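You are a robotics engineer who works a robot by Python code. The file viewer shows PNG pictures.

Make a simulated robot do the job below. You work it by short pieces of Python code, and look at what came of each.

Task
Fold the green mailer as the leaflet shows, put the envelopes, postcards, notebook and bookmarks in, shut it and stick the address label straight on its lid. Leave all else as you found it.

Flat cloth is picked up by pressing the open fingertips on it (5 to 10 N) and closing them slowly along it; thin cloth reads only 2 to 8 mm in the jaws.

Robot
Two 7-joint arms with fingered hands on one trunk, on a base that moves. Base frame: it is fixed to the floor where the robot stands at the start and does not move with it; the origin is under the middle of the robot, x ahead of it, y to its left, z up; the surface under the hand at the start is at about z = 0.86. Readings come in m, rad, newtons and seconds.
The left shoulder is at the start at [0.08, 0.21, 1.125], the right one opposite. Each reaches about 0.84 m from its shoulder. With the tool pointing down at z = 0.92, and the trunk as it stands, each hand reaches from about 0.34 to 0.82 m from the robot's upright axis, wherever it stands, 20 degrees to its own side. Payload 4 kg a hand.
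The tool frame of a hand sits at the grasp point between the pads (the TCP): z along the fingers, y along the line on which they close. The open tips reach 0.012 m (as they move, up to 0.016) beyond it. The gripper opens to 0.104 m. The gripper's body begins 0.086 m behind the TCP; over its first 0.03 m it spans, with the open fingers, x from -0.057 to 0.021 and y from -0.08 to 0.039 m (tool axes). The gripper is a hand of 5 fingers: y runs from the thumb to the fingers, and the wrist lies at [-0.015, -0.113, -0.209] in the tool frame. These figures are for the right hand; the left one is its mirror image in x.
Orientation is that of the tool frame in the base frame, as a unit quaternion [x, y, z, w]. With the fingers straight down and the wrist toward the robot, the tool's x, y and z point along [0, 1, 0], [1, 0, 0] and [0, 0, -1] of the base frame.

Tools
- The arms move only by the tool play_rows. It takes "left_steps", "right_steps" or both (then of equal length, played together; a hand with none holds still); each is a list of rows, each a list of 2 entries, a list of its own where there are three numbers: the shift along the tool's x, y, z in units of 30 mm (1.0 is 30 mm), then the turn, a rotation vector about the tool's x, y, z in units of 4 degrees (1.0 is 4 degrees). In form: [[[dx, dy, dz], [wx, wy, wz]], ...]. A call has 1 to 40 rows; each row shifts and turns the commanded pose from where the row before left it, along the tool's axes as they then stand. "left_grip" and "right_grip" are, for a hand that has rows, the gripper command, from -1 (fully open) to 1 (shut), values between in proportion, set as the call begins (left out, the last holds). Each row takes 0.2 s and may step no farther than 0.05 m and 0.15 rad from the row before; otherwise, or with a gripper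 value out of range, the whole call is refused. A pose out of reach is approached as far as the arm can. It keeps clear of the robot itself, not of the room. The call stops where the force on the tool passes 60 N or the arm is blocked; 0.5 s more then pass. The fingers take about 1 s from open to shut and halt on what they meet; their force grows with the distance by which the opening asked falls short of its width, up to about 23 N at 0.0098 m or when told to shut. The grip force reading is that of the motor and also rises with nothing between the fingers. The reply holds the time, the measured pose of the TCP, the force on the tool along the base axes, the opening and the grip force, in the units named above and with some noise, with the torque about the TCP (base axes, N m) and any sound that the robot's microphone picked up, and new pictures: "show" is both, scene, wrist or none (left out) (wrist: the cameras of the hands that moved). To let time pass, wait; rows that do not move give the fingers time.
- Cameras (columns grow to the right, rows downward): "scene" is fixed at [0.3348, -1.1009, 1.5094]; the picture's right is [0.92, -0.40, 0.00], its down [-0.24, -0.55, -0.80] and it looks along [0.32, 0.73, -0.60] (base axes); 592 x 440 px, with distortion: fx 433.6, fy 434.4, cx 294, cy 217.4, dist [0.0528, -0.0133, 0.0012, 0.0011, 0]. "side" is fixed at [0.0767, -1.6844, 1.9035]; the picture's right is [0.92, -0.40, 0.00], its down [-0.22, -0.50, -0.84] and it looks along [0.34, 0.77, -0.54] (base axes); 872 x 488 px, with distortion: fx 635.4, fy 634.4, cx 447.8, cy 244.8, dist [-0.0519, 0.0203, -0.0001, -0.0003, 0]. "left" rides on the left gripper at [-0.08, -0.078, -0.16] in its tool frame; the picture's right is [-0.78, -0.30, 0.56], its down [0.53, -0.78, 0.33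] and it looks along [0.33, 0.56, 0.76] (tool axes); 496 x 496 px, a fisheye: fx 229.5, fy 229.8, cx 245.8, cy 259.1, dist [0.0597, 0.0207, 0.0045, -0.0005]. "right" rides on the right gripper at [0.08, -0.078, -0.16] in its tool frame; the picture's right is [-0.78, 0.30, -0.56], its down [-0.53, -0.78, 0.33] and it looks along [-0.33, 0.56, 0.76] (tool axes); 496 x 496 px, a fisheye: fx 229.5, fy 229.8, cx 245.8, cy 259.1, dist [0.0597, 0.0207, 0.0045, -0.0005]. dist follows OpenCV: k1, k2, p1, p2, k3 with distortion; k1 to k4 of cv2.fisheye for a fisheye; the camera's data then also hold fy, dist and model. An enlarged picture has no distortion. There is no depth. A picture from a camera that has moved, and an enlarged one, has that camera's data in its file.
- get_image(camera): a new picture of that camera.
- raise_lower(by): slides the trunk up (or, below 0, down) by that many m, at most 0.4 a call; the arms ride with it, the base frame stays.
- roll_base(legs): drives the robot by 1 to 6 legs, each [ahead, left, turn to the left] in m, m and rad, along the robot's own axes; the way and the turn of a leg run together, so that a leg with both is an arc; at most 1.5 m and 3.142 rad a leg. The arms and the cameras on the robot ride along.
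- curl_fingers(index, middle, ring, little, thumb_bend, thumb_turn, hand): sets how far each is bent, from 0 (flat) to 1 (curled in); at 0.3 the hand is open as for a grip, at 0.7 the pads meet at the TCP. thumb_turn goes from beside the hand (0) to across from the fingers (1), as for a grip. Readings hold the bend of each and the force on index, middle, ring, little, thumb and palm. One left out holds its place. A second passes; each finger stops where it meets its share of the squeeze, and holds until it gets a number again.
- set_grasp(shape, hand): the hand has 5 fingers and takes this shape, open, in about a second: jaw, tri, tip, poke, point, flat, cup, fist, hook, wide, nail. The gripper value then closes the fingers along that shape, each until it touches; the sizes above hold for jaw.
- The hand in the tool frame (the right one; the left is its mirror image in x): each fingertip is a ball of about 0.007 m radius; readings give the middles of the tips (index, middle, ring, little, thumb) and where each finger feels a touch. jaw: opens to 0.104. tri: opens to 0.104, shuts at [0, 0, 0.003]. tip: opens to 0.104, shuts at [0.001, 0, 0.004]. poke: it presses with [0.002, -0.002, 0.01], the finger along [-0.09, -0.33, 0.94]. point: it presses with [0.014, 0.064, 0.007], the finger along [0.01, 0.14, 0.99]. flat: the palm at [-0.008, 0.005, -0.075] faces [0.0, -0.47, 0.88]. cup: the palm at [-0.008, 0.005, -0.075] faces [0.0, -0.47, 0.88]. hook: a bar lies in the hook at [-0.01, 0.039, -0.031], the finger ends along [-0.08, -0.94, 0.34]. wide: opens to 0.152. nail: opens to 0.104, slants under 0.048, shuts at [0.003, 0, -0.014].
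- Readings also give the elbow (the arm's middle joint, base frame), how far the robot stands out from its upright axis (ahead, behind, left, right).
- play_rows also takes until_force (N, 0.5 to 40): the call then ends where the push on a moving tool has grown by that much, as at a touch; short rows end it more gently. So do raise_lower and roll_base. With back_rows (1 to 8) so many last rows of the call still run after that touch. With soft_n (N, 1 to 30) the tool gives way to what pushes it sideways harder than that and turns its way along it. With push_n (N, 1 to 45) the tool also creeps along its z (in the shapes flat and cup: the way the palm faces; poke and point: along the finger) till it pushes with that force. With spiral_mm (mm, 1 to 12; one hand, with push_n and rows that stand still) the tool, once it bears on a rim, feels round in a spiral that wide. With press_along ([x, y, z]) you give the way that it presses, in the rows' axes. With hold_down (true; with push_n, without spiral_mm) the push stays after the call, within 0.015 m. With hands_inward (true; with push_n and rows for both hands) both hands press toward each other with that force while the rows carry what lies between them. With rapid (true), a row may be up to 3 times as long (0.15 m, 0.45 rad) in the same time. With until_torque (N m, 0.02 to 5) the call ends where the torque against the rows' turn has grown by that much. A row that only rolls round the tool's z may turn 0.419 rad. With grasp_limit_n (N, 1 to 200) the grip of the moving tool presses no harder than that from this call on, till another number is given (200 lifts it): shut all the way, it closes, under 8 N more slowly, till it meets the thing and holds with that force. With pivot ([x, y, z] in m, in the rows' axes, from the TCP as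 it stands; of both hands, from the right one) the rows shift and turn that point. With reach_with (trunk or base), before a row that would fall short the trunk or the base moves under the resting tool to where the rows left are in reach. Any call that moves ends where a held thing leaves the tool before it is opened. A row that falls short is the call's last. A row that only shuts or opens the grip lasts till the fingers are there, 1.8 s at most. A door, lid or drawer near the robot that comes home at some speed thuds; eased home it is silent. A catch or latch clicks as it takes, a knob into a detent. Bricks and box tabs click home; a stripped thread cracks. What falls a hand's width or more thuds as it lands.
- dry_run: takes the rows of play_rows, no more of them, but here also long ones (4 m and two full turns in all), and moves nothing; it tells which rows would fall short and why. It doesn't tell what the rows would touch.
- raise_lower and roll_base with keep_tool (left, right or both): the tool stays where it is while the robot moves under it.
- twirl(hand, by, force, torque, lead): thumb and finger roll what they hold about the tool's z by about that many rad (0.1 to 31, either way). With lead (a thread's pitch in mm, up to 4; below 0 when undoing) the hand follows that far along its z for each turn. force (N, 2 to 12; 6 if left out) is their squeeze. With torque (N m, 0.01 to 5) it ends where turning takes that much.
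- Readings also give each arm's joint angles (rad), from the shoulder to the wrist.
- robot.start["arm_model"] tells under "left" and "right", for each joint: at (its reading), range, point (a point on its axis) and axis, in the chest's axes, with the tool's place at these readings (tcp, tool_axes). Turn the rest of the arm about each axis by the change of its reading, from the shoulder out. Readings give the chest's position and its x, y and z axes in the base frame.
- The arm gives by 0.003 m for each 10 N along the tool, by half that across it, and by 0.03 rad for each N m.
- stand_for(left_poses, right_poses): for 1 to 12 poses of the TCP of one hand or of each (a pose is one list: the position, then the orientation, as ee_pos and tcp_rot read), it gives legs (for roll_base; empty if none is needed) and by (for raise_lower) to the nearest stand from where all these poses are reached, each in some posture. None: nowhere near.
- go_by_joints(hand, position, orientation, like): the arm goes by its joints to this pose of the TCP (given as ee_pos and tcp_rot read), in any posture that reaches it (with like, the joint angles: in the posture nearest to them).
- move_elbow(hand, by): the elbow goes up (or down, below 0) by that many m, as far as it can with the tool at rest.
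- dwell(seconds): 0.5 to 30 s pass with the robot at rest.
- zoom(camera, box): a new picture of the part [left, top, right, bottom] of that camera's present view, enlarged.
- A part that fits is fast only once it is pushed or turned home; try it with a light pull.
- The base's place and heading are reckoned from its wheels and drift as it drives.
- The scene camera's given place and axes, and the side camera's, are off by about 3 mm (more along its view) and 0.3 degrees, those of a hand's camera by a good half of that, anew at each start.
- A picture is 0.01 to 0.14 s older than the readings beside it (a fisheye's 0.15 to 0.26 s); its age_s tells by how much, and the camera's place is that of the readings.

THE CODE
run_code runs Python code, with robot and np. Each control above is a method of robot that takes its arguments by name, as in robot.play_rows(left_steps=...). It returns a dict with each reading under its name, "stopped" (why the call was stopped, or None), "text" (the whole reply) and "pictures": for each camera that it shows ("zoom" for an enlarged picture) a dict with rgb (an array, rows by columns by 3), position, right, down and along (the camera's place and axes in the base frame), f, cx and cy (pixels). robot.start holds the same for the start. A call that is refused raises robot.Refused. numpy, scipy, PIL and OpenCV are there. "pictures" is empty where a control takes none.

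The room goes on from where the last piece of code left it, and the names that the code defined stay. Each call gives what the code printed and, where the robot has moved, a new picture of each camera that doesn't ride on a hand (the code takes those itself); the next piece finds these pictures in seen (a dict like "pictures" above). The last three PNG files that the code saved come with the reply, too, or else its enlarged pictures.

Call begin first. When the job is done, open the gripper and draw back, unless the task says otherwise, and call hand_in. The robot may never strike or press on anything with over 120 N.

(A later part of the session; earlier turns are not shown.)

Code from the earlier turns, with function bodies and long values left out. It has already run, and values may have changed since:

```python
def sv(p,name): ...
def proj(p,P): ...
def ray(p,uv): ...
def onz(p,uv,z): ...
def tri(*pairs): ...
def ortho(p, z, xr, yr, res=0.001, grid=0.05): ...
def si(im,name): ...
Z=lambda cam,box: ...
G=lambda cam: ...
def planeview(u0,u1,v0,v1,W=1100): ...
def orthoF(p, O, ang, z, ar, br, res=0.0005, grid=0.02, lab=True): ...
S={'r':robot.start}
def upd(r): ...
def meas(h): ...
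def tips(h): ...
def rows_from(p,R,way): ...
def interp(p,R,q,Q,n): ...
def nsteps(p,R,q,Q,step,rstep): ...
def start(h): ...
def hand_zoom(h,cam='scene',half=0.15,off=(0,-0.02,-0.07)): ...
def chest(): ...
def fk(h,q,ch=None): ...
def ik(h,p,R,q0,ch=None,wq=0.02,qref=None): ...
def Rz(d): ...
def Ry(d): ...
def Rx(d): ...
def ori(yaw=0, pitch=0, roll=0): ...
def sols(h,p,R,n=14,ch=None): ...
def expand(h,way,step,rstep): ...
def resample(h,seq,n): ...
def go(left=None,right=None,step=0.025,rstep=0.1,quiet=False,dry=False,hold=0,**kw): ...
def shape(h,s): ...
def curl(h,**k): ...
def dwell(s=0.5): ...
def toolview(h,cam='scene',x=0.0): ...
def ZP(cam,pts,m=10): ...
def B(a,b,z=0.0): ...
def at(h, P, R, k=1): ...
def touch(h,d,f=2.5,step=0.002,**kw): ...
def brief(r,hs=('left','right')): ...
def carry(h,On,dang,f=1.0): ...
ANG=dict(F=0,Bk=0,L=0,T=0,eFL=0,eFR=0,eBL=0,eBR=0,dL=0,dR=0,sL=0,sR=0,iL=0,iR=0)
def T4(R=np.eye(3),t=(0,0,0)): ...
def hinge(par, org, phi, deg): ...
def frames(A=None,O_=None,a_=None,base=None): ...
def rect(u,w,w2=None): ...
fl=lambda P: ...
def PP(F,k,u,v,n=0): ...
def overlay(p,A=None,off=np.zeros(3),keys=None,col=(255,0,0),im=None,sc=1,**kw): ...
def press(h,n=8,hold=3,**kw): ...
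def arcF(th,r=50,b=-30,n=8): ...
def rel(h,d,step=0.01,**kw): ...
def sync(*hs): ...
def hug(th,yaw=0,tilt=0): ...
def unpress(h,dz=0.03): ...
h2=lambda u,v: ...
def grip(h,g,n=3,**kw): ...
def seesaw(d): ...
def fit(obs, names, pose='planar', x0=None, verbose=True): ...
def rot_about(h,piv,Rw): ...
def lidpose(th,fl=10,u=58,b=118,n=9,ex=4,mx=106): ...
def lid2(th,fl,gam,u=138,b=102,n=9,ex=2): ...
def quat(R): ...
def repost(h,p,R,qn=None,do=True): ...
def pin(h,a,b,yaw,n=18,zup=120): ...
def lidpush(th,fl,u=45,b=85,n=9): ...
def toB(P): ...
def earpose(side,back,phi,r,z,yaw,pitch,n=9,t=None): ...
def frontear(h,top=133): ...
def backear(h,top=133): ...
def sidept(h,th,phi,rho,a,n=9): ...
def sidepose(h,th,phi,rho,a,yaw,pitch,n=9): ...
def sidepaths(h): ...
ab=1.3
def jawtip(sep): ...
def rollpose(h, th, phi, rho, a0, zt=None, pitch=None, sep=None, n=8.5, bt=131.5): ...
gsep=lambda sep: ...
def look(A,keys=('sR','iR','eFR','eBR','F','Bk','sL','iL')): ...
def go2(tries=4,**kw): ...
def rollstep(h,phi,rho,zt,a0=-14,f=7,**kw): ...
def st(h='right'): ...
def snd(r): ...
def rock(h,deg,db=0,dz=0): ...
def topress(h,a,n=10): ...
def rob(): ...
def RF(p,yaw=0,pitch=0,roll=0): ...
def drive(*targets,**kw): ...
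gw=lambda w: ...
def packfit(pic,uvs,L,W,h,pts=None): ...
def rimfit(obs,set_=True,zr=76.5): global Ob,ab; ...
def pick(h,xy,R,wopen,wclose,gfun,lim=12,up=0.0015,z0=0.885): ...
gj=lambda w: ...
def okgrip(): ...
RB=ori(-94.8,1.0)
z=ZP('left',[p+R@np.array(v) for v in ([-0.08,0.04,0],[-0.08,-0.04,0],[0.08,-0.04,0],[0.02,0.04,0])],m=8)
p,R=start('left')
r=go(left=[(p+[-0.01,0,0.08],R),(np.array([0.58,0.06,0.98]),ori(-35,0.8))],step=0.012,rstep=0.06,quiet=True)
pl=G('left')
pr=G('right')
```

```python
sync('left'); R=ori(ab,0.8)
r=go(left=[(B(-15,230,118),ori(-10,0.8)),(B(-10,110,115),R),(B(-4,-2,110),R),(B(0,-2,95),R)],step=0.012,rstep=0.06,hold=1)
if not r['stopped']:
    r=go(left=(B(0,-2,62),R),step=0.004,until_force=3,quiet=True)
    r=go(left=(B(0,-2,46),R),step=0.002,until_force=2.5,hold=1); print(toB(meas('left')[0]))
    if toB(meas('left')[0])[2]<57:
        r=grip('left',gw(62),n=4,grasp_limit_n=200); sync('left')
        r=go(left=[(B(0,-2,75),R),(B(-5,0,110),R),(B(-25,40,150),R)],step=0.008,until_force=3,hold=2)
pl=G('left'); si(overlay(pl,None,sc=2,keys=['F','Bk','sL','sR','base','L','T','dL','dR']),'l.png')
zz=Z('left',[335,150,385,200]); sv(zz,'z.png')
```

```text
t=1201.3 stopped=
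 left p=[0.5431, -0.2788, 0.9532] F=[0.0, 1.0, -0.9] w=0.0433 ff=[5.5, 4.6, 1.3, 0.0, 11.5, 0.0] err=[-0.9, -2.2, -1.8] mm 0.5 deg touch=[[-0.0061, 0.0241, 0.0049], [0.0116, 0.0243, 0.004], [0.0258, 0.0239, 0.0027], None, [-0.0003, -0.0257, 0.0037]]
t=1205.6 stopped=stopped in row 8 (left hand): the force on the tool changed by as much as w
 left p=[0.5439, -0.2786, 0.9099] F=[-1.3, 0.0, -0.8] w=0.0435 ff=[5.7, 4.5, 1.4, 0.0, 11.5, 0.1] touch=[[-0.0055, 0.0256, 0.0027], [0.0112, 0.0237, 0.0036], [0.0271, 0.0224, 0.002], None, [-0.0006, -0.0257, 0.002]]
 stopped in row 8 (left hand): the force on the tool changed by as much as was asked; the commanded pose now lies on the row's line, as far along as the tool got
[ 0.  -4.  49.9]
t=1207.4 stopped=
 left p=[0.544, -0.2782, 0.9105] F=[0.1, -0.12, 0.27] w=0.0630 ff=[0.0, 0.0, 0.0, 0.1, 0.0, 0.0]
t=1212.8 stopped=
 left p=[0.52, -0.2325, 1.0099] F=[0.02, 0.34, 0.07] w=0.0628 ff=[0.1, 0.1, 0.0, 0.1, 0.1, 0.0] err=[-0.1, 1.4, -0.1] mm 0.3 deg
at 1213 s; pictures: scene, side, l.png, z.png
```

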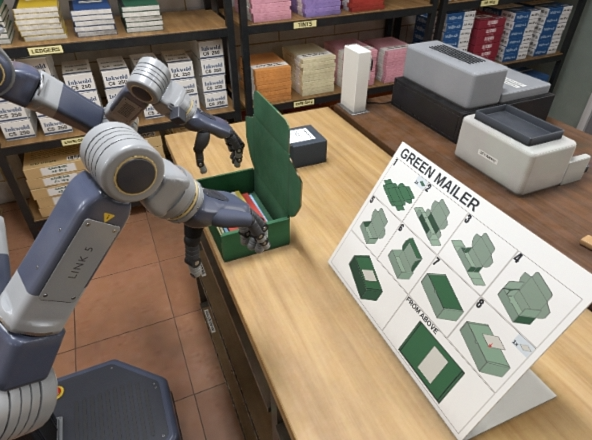

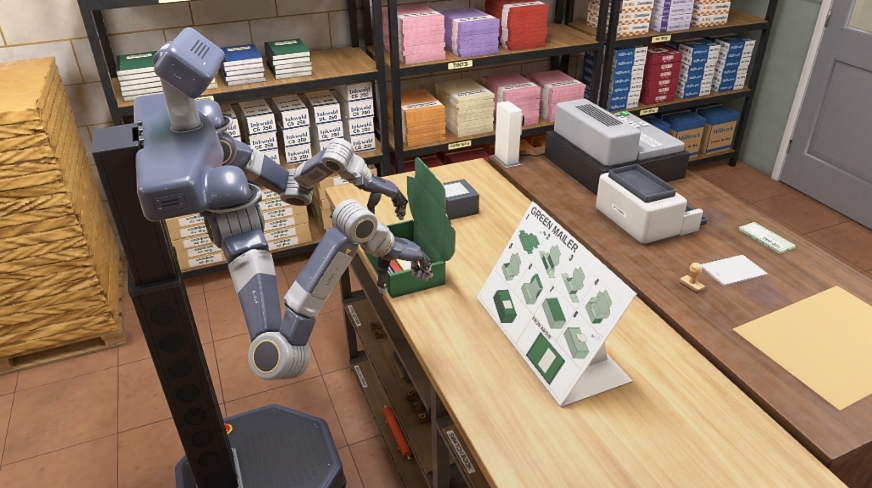

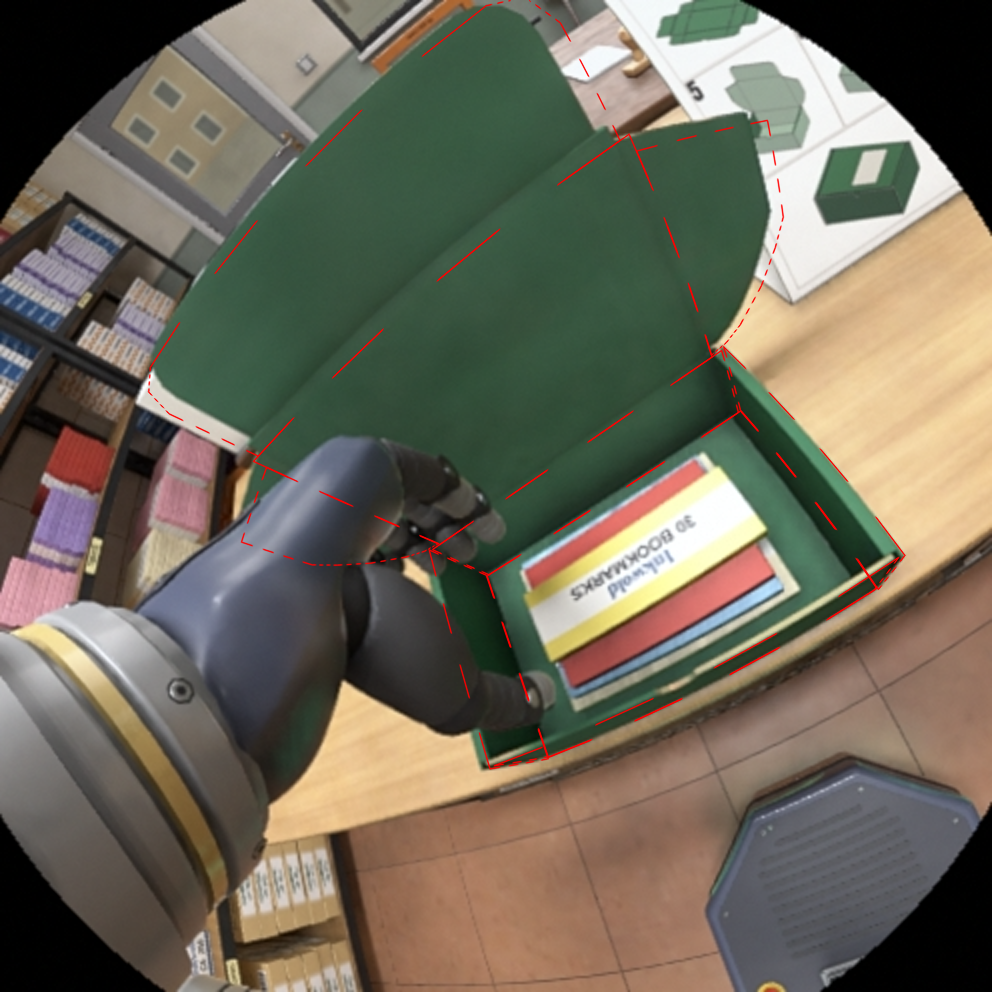

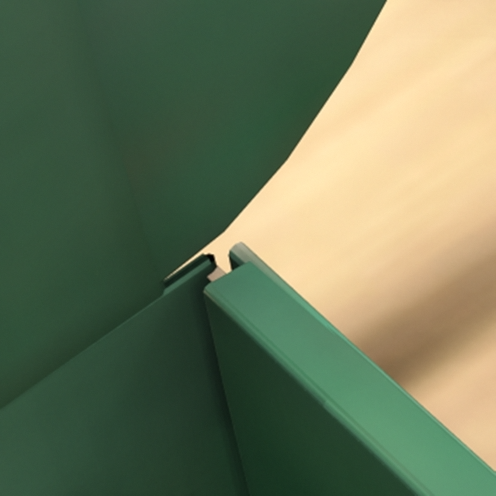

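```python
obs=[(pl,2,np.zeros(3),[('L',151,-111.5,606,127),('dR',64,121,745,113),('dR',64,66,769,210),('L',151,111.5,253,440)])]
x,F=fit(obs,['L','dR'],'none'); ANG['L']=float(x[0])
def pin2(h,a,b,yaw,n=14,ztop=49):
    R=ori(ab+yaw,0.3); sync(h)
    go(**{h:[(B(a-10,b,130),R),(B(a,b,ztop+25),R)],h+'_grip':-0.6},quiet=True,step=0.015,until_force=5)
    p,R=start(h); r=go(**{h:(p+[0,0,-0.02],R)},step=0.002,until_force=3,quiet=True)
    r=press(h,n,hold=5,hold_down=True,press_along=(R.T@[0,0,-1]).tolist()); print(np.round([toB(t) for t in tips(h)],0).tolist()); return r
go(left=(B(-35,60,150),ori(ab-45,0)),quiet=True); shape('left','jaw')
go(left=(B(-10,20,140),ori(ab-90,0.3)),quiet=True,left_grip=-0.6)
pin2('left',6,15,-90)
shape('right','flat'); dwell(0.5); FT=np.array(S['r']['right_fingertips']); print(FT)
```

```text
pose [] {'L': -4.8, 'dR': -2.4} res [ 2.3  0.3 -1.6  0.4  1.7  0.2  2.4 -1. ]
t=1223.3 stopped=stopped in row 10 (left hand): the force on the tool changed by as much as 
 left p=[0.55, -0.258, 0.9208] F=[0.6, 0.0, 0.4] w=0.0845 ff=[0.0, 1.3, 0.0, 0.1, 0.0, 0.0] touch=[None, [0.0082, 0.05, 0.0123], None, None, None]
 stopped in row 10 (left hand): the force on the tool changed by as much as was asked; the commanded pose now lies on the row's line, as far along as the tool got
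t=1224.8 stopped=
 left p=[0.5507, -0.2587, 0.9193] F=[0.24, -0.04, 10.97] w=0.0806 ff=[0.0, 11.6, 0.1, 0.0, 3.1, 0.1] touch=[None, [0.0076, 0.0501, 0.012], None, None, [-0.0012, -0.0567, 0.0101]]
 left_still pressing with: 14
[[-0.0, -32.0, 56.0], [17.0, -33.0, 56.0], [34.0, -34.0, 61.0], [48.0, -32.0, 76.0], [6.0, 66.0, 57.0]]
[[ 0.0128  0.096  -0.0248]
 [-0.0112  0.1063 -0.0192]
 [-0.0327  0.098  -0.0246]
 [-0.0545  0.0752 -0.036 ]
 [ 0.0402  0.0565 -0.047 ]]
at 1226 s; pictures: scene, side
```

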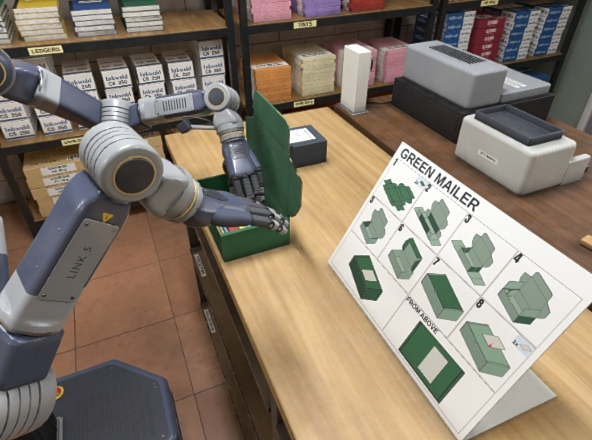

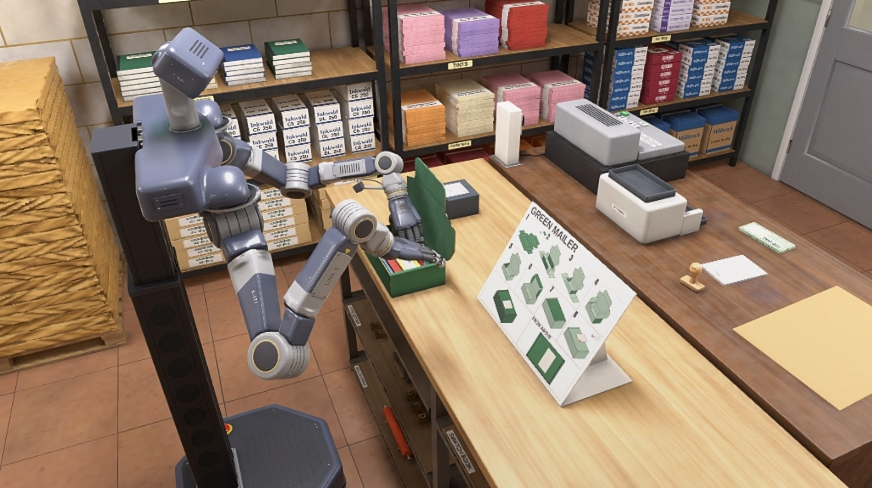

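```python
FTr=FT.copy()
def fingerpts(h):
    T=FTr*([-1,1,1] if h=='left' else [1,1,1]); d=np.array([0,0.88,0.47])
    return np.array([T[i]-d*s for i in range(4) for s in np.linspace(0,0.06,7)])
def flappose(h,th,yaw,pitch=-5,u=48,v=58,L=2,n=8.5):
    s=1 if h=='left' else -1; k='dL' if s==1 else 'dR'
    F=frames({'L':L,k:th}); R=ori(ab-s*yaw,pitch); P=fingerpts(h)
    w=np.clip((th-50)/40,0,1); ref=P[0]*(1-w)+P[7]*w
    p=PP(F,k,u,-s*v,-n)-R@ref
    Q=(np.linalg.inv(F[k])@np.c_[(p+P@R.T)*1000,np.ones(len(P))].T).T
    m=Q[:,0]<68; worst=Q[m,2].max()   # >-n means too far in
    p=p-F[k][:3,2]*(worst+n)/1000
    return (p,R)
def flappath(h):
    s=1 if h=='left' else -1
    p0,R=flappose(h,-3,72,L=-5,n=22)
    wa=[(p0+Rz(ab)@[-0.06,s*0.09,0.03],R),(p0+Rz(ab)@[-0.005,s*0.04,0.015],R),(p0,R)]
    wb=[flappose(h,th,yw,L=L) for th,yw,L in ((-2,72,-5),(10,72,0),(25,72,2),(45,72,2),(65,72,2),(85,70,0),(100,66,-2),(115,58,-4),(130,50,-5))]
    return wa,wb
wa,wb=flappath('right')
for p,R in wa+wb: print(np.round([toB(p+R@t) for t in FTr[[0,1,3,4]]]).tolist())
go(right=wa+wb,dry=True)
```

```text
[[54.0, -248.0, 159.0], [80.0, -246.0, 153.0], [112.0, -288.0, 172.0], [17.0, -275.0, 185.0]]
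[[109.0, -198.0, 144.0], [135.0, -196.0, 138.0], [167.0, -238.0, 157.0], [72.0, -225.0, 170.0]]
[[114.0, -158.0, 129.0], [140.0, -156.0, 123.0], [172.0, -198.0, 142.0], [77.0, -185.0, 155.0]]
[[100.0, -159.0, 130.0], [126.0, -157.0, 124.0], [158.0, -198.0, 143.0], [62.0, -186.0, 156.0]]
[[80.0, -161.0, 132.0], [106.0, -159.0, 126.0], [138.0, -200.0, 145.0], [43.0, -188.0, 158.0]]
[[63.0, -159.0, 132.0], [89.0, -157.0, 125.0], [121.0, -198.0, 144.0], [26.0, -186.0, 157.0]]
[[48.0, -152.0, 131.0], [74.0, -150.0, 124.0], [106.0, -191.0, 144.0], [10.0, -179.0, 156.0]]
[[28.0, -143.0, 133.0], [54.0, -141.0, 127.0], [86.0, -183.0, 146.0], [-10.0, -170.0, 159.0]]
[[8.0, -125.0, 138.0], [34.0, -124.0, 131.0], [65.0, -166.0, 151.0], [-30.0, -151.0, 163.0]]
[[5.0, -111.0, 140.0], [31.0, -112.0, 134.0], [59.0, -156.0, 153.0], [-35.0, -134.0, 166.0]]
[[10.0, -94.0, 142.0], [35.0, -99.0, 135.0], [56.0, -147.0, 155.0], [-34.0, -112.0, 167.0]]
[[16.0, -79.0, 142.0], [41.0, -87.0, 136.0], [55.0, -138.0, 155.0], [-29.0, -90.0, 168.0]]
every row is in reach
right fingertips at the last pose, as now bent (base frame): [[0.56, -0.355, 1.004], [0.583, -0.364, 0.997], [0.595, -0.384, 1.002], [0.597, -0.415, 1.016], [0.514, -0.364, 1.029]]
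at 1226 s; pictures: scene, side
```

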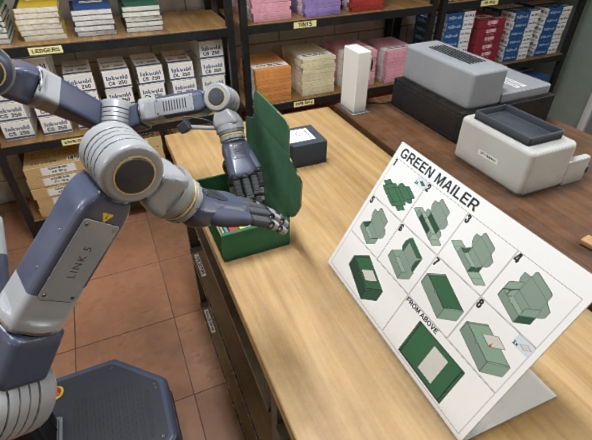

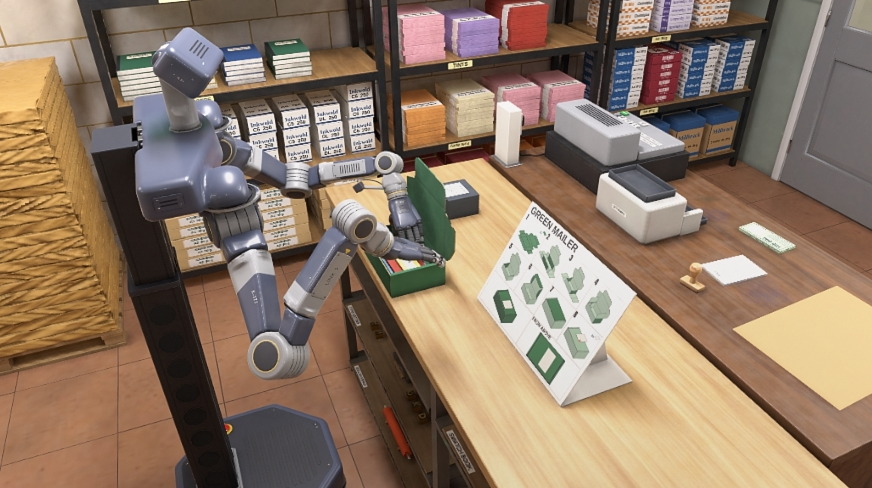

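```python
sync('right')
r=go(right=wa,step=0.012,until_force=4,quiet=True)
if not r['stopped']: r=go(right=wb[:4],step=0.004,rstep=0.05,until_force=5,hold=2)
KD=('L','T','dL','dR','F','Bk','sL','sR')
pl,pr=look({'dR':45,'L':2},KD)
```

```text
t=1242.8 stopped=
 right p=[0.5689, -0.5267, 0.9758] F=[2.86, -1.93, 0.48] w=0.0960 ff=[3.2, 0.0, 0.1, 0.0, 0.1, 0.1] err=[1.9, -2.9, 1.1] mm 0.7 deg touch=[[0.0155, 0.1008, -0.0227], None, None, None, None]
 left_still pressing with: 14
at 1243 s; pictures: scene, side, l.png, r.png
```

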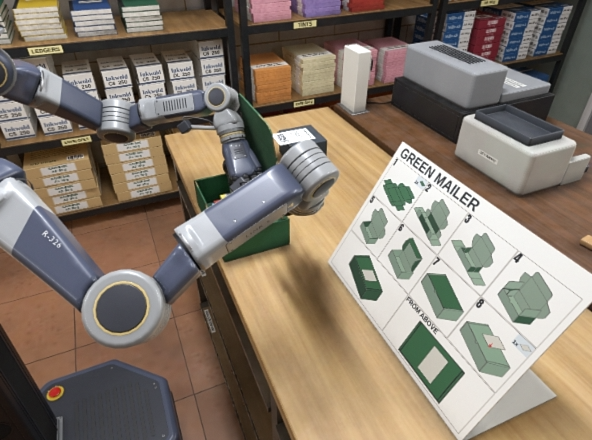

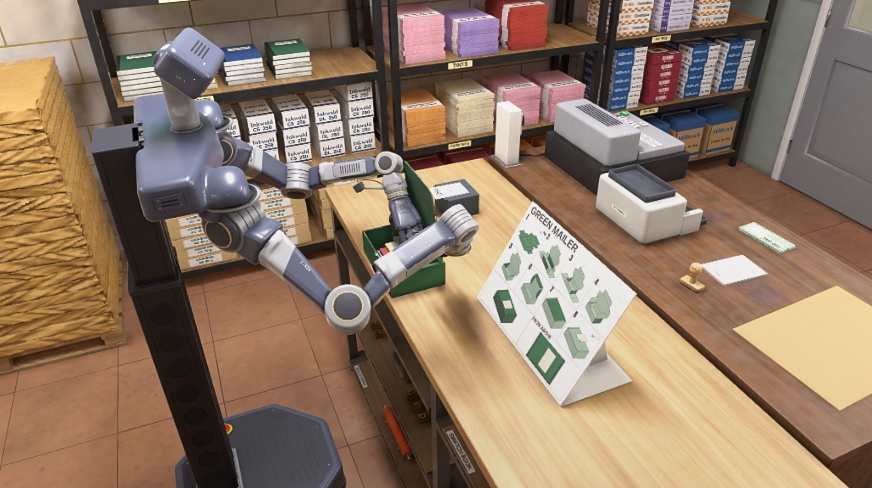

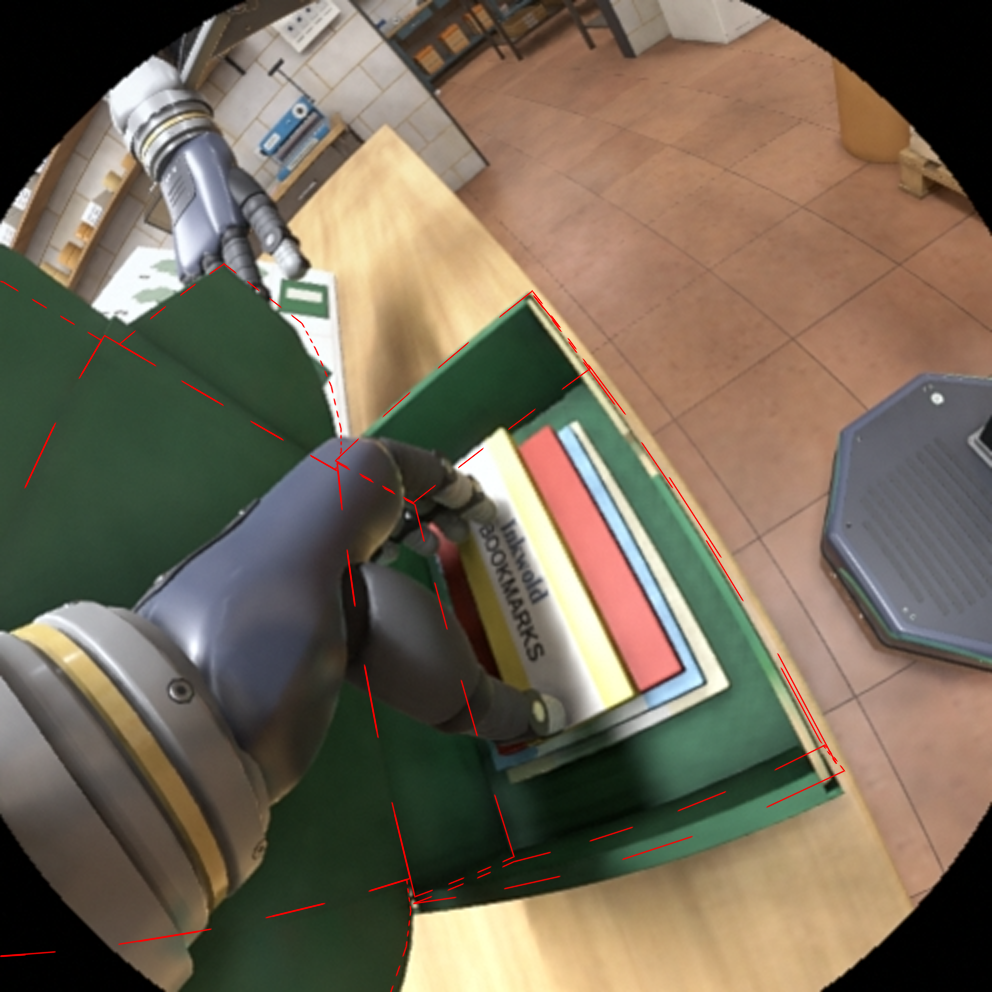

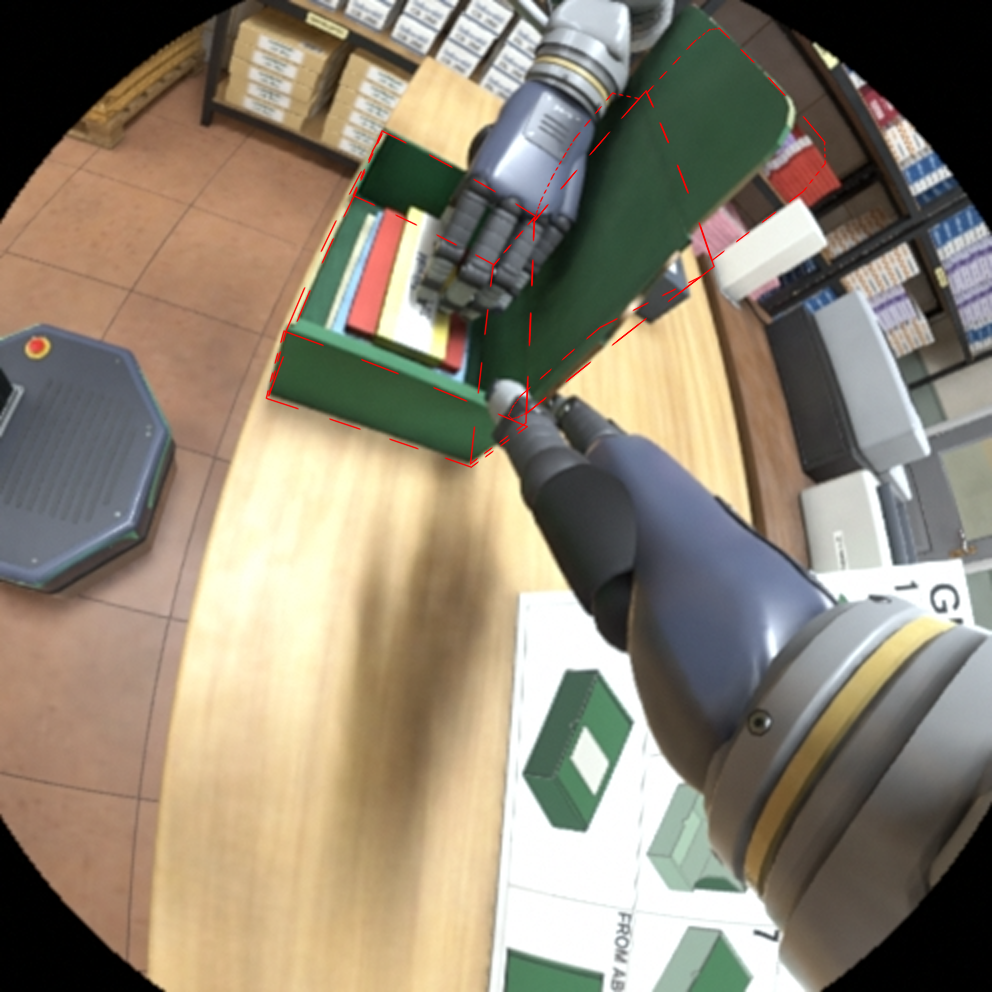

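```python
wb2=[flappose('right',th,yw,L=L) for th,yw,L in ((48,72,7),(65,72,7),(85,70,6),(100,66,3))]
r=go(right=wb2,step=0.004,rstep=0.05,until_force=5,hold=2)
pl,pr=look({'dR':100,'L':3},KD)
```

```text
t=1247.7 stopped=
 right p=[0.5125, -0.4801, 0.9809] F=[-0.03, -2.04, -0.48] w=0.0000 ff=[0.1, 1.8, 0.0, 0.0, 0.0, 0.0] err=[1.9, -1.1, 1.4] mm 0.1 deg touch=[None, [-0.0057, 0.1138, -0.0205], None, None, None]
 left_still pressing with: 14
at 1248 s; pictures: scene, side, l.png, r.png
```

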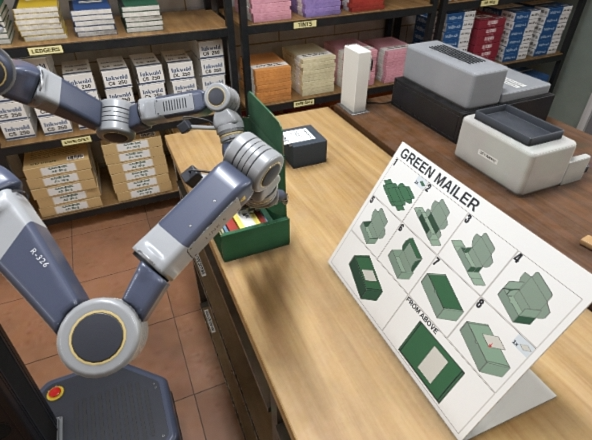

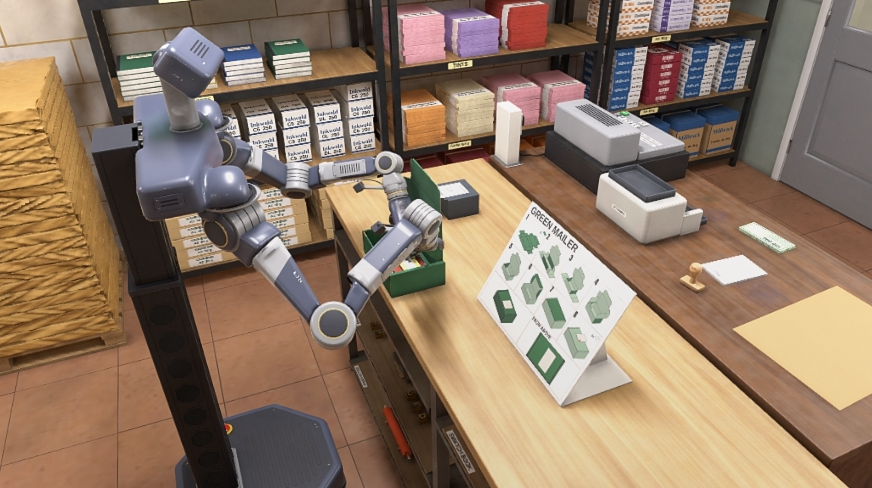

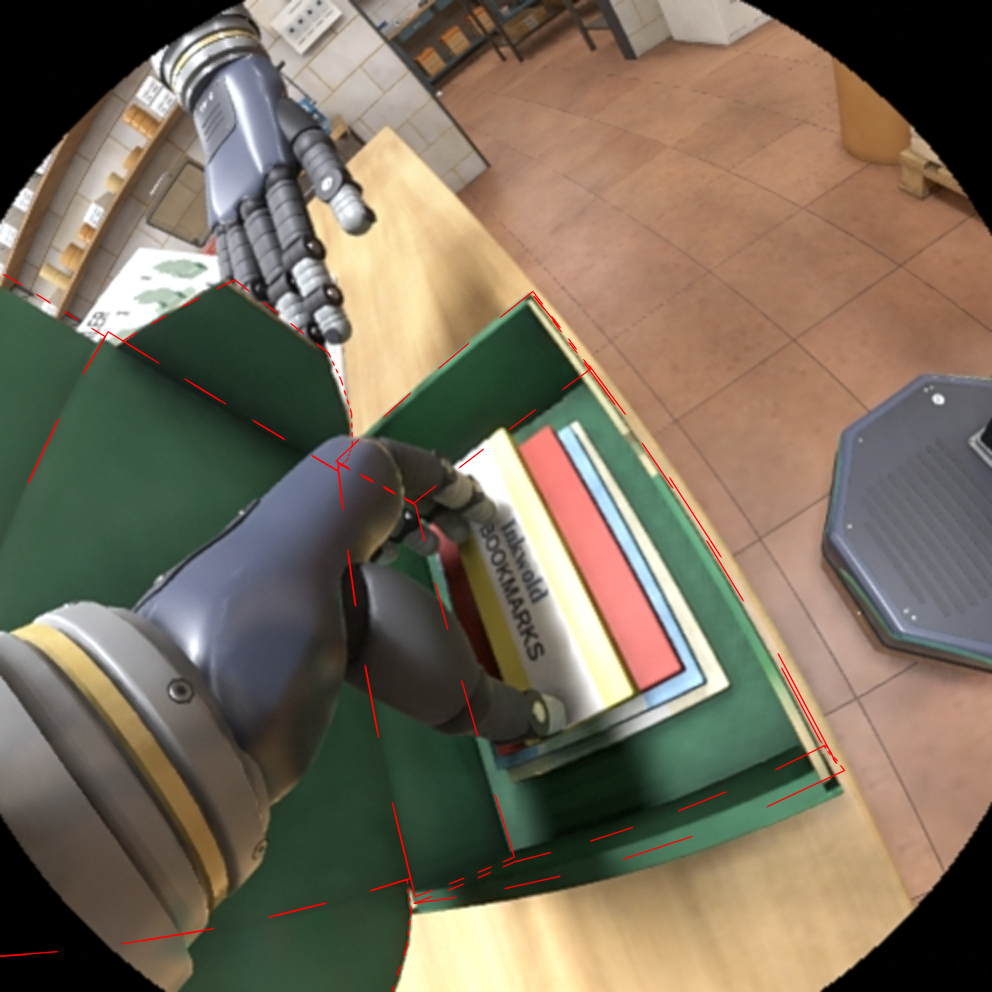

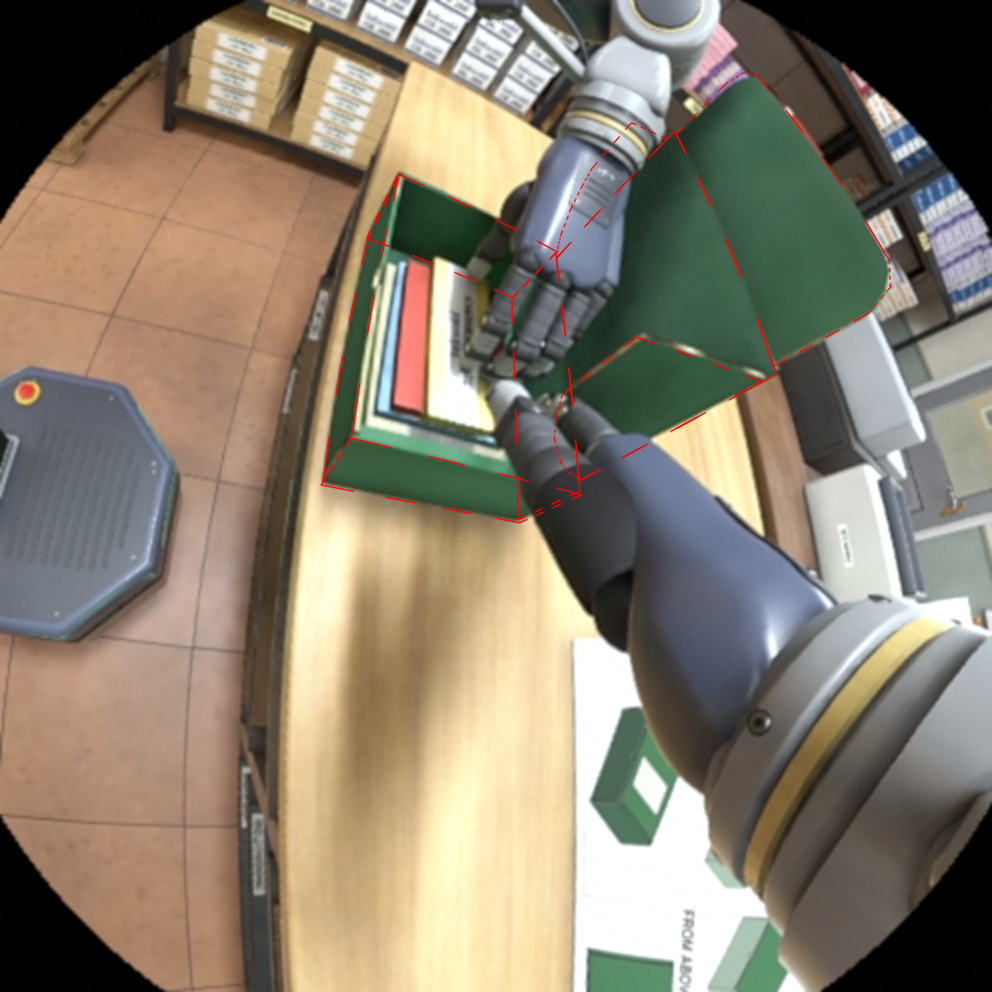

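```python
def flapover(h,ths,hold=2.0):
    w=[flappose(h,th,66-(th-100)*0.55,L=3-(th-100)*0.15,u=46) for th in ths]
    r=go(**{h:w},step=0.003,rstep=0.05,until_force=5,hold=2); dwell(hold)
    s=1 if h=='left' else -1
    w=[flappose(h,th,66-max(th-100,0)*0.55,L=0,u=46) for th in (105,85)]
    p,R=w[-1]; w.append((p+Rz(ab)@[-0.02,s*0.03,0.0],R))
    go(**{h:w},step=0.005,quiet=True,hold=2)
flapover('right',(112,124))
pl,pr=look({'dR':92,'L':0},KD)
```

```text
t=1251.3 stopped=
 right p=[0.5015, -0.4475, 0.9847] F=[-0.78, -1.89, -0.37] w=0.0000 ff=[0.0, 1.9, 0.0, 0.0, 0.0, 0.0] err=[0.5, -2.3, 2.1] mm 0.3 deg touch=[None, [-0.0062, 0.1127, -0.0176], None, None, None]
 left_still pressing with: 14
at 1258 s; pictures: scene, side, l.png, r.png
```

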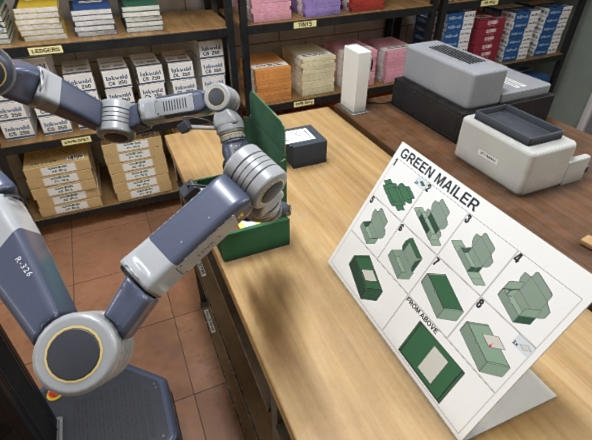

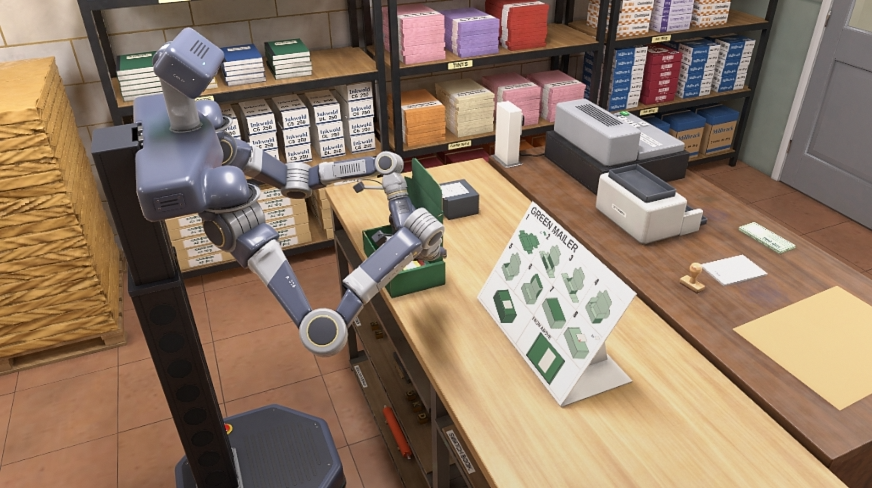

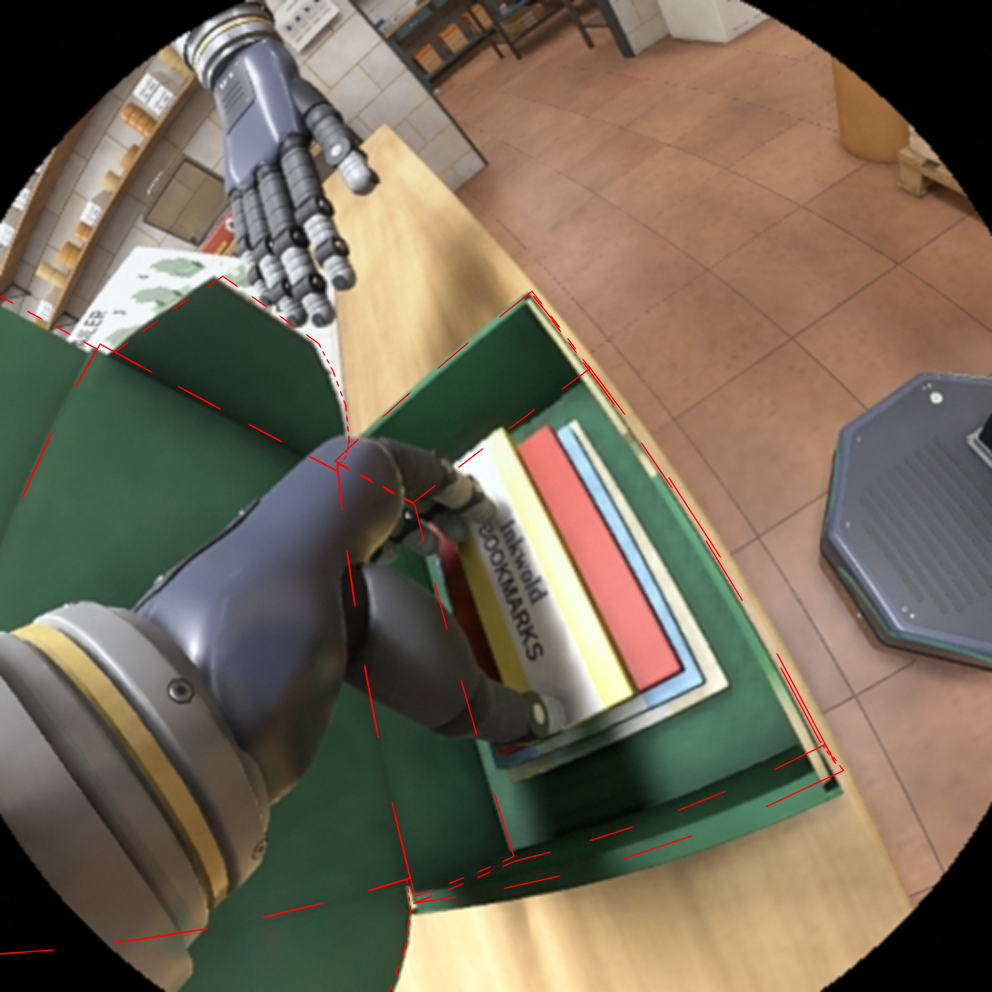

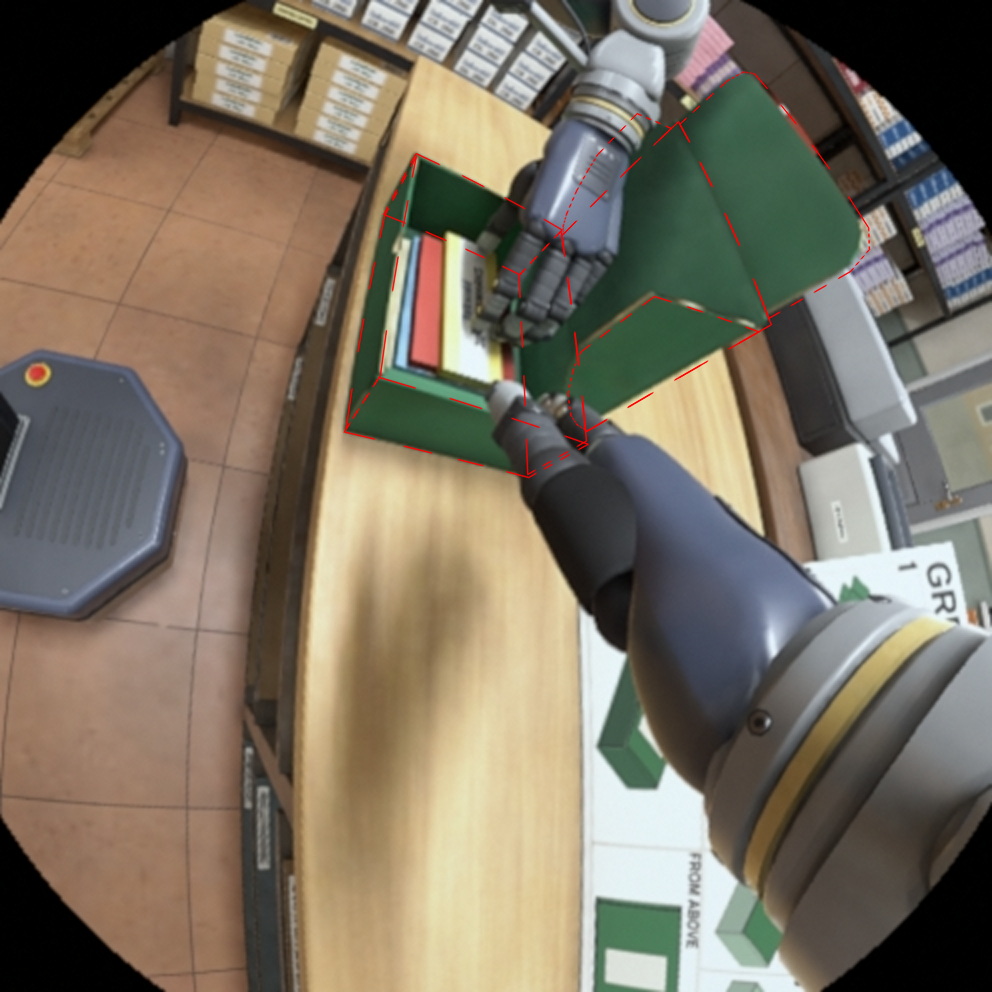

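```python
ANG.update(dR=92,L=0)
sync('left'); R=ori(ab-90,0.3)
go(left=[(B(4,15,80),R),(B(-30,15,130),R),(B(-60,130,170),ori(ab-80,0)),(B(-40,300,170),ori(ab-72,-5))],step=0.012,until_force=5,quiet=True)
shape('left','flat')
p,R=start('right'); go(right=(p+Rz(ab)@[-0.06,-0.03,0.03],R),quiet=True)
shape('right','jaw'); grip('right',gj(15),n=4)
R=ori(ab+70,0.3)
go(right=[(B(-70,-130,150),R),(B(-60,15,140),R)],step=0.015,quiet=True,until_force=4)
pl=G('left'); pr=G('right'); si(overlay(pr,None,sc=2,keys=KD),'r0.png')
go(right=[(B(-10,15,110),R),(B(3,15,75),R)],step=0.008,quiet=True,until_force=3)
p,R=start('right'); r=go(right=(p+[0,0,-0.02],R),step=0.002,until_force=3,quiet=True)
r=press('right',14,hold=5,hold_down=True,press_along=(R.T@[0,0,-1]).tolist()); print(np.round([toB(t) for t in tips('right')],0).tolist())
pl,pr=look(None,KD)
```

```text
t=1279.2 stopped=
 right p=[0.4378, -0.5494, 1.0126] F=[0.05, 0.06, -0.07] w=0.0135 ff=[0.1, 0.0, 0.0, 0.0, 0.1, 0.1] err=[-0.6, -0.2, 1.3] mm 0.3 deg
t=1298.8 stopped=stopped in row 10 (right hand): the force on the tool changed by as much as
 right p=[0.55, -0.26, 0.9218] F=[-0.4, 0.0, 0.4] w=0.0151 ff=[0.0, 0.1, 0.0, 0.0, 0.2, 0.0]
 stopped in row 10 (right hand): the force on the tool changed by as much as was asked; the commanded pose now lies on the row's line, as far along as the tool got
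t=1300.0 stopped=
 right p=[0.549, -0.2599, 0.9207] F=[-0.54, -1.42, 11.92] w=0.0157 ff=[0.7, 0.3, 0.0, 0.0, 13.2, 0.0] touch=[[0.0103, 0.015, 0.0118], [-0.0068, 0.0132, 0.0121], None, None, [0.004, -0.0185, 0.0117]]
 right_still pressing with: 14
[[4.0, 30.0, 56.0], [20.0, 26.0, 57.0], [35.0, 20.0, 60.0], [51.0, 16.0, 72.0], [-0.0, -0.0, 58.0]]
at 1300 s; pictures: scene, side, r0.png, l.png, r.png
```

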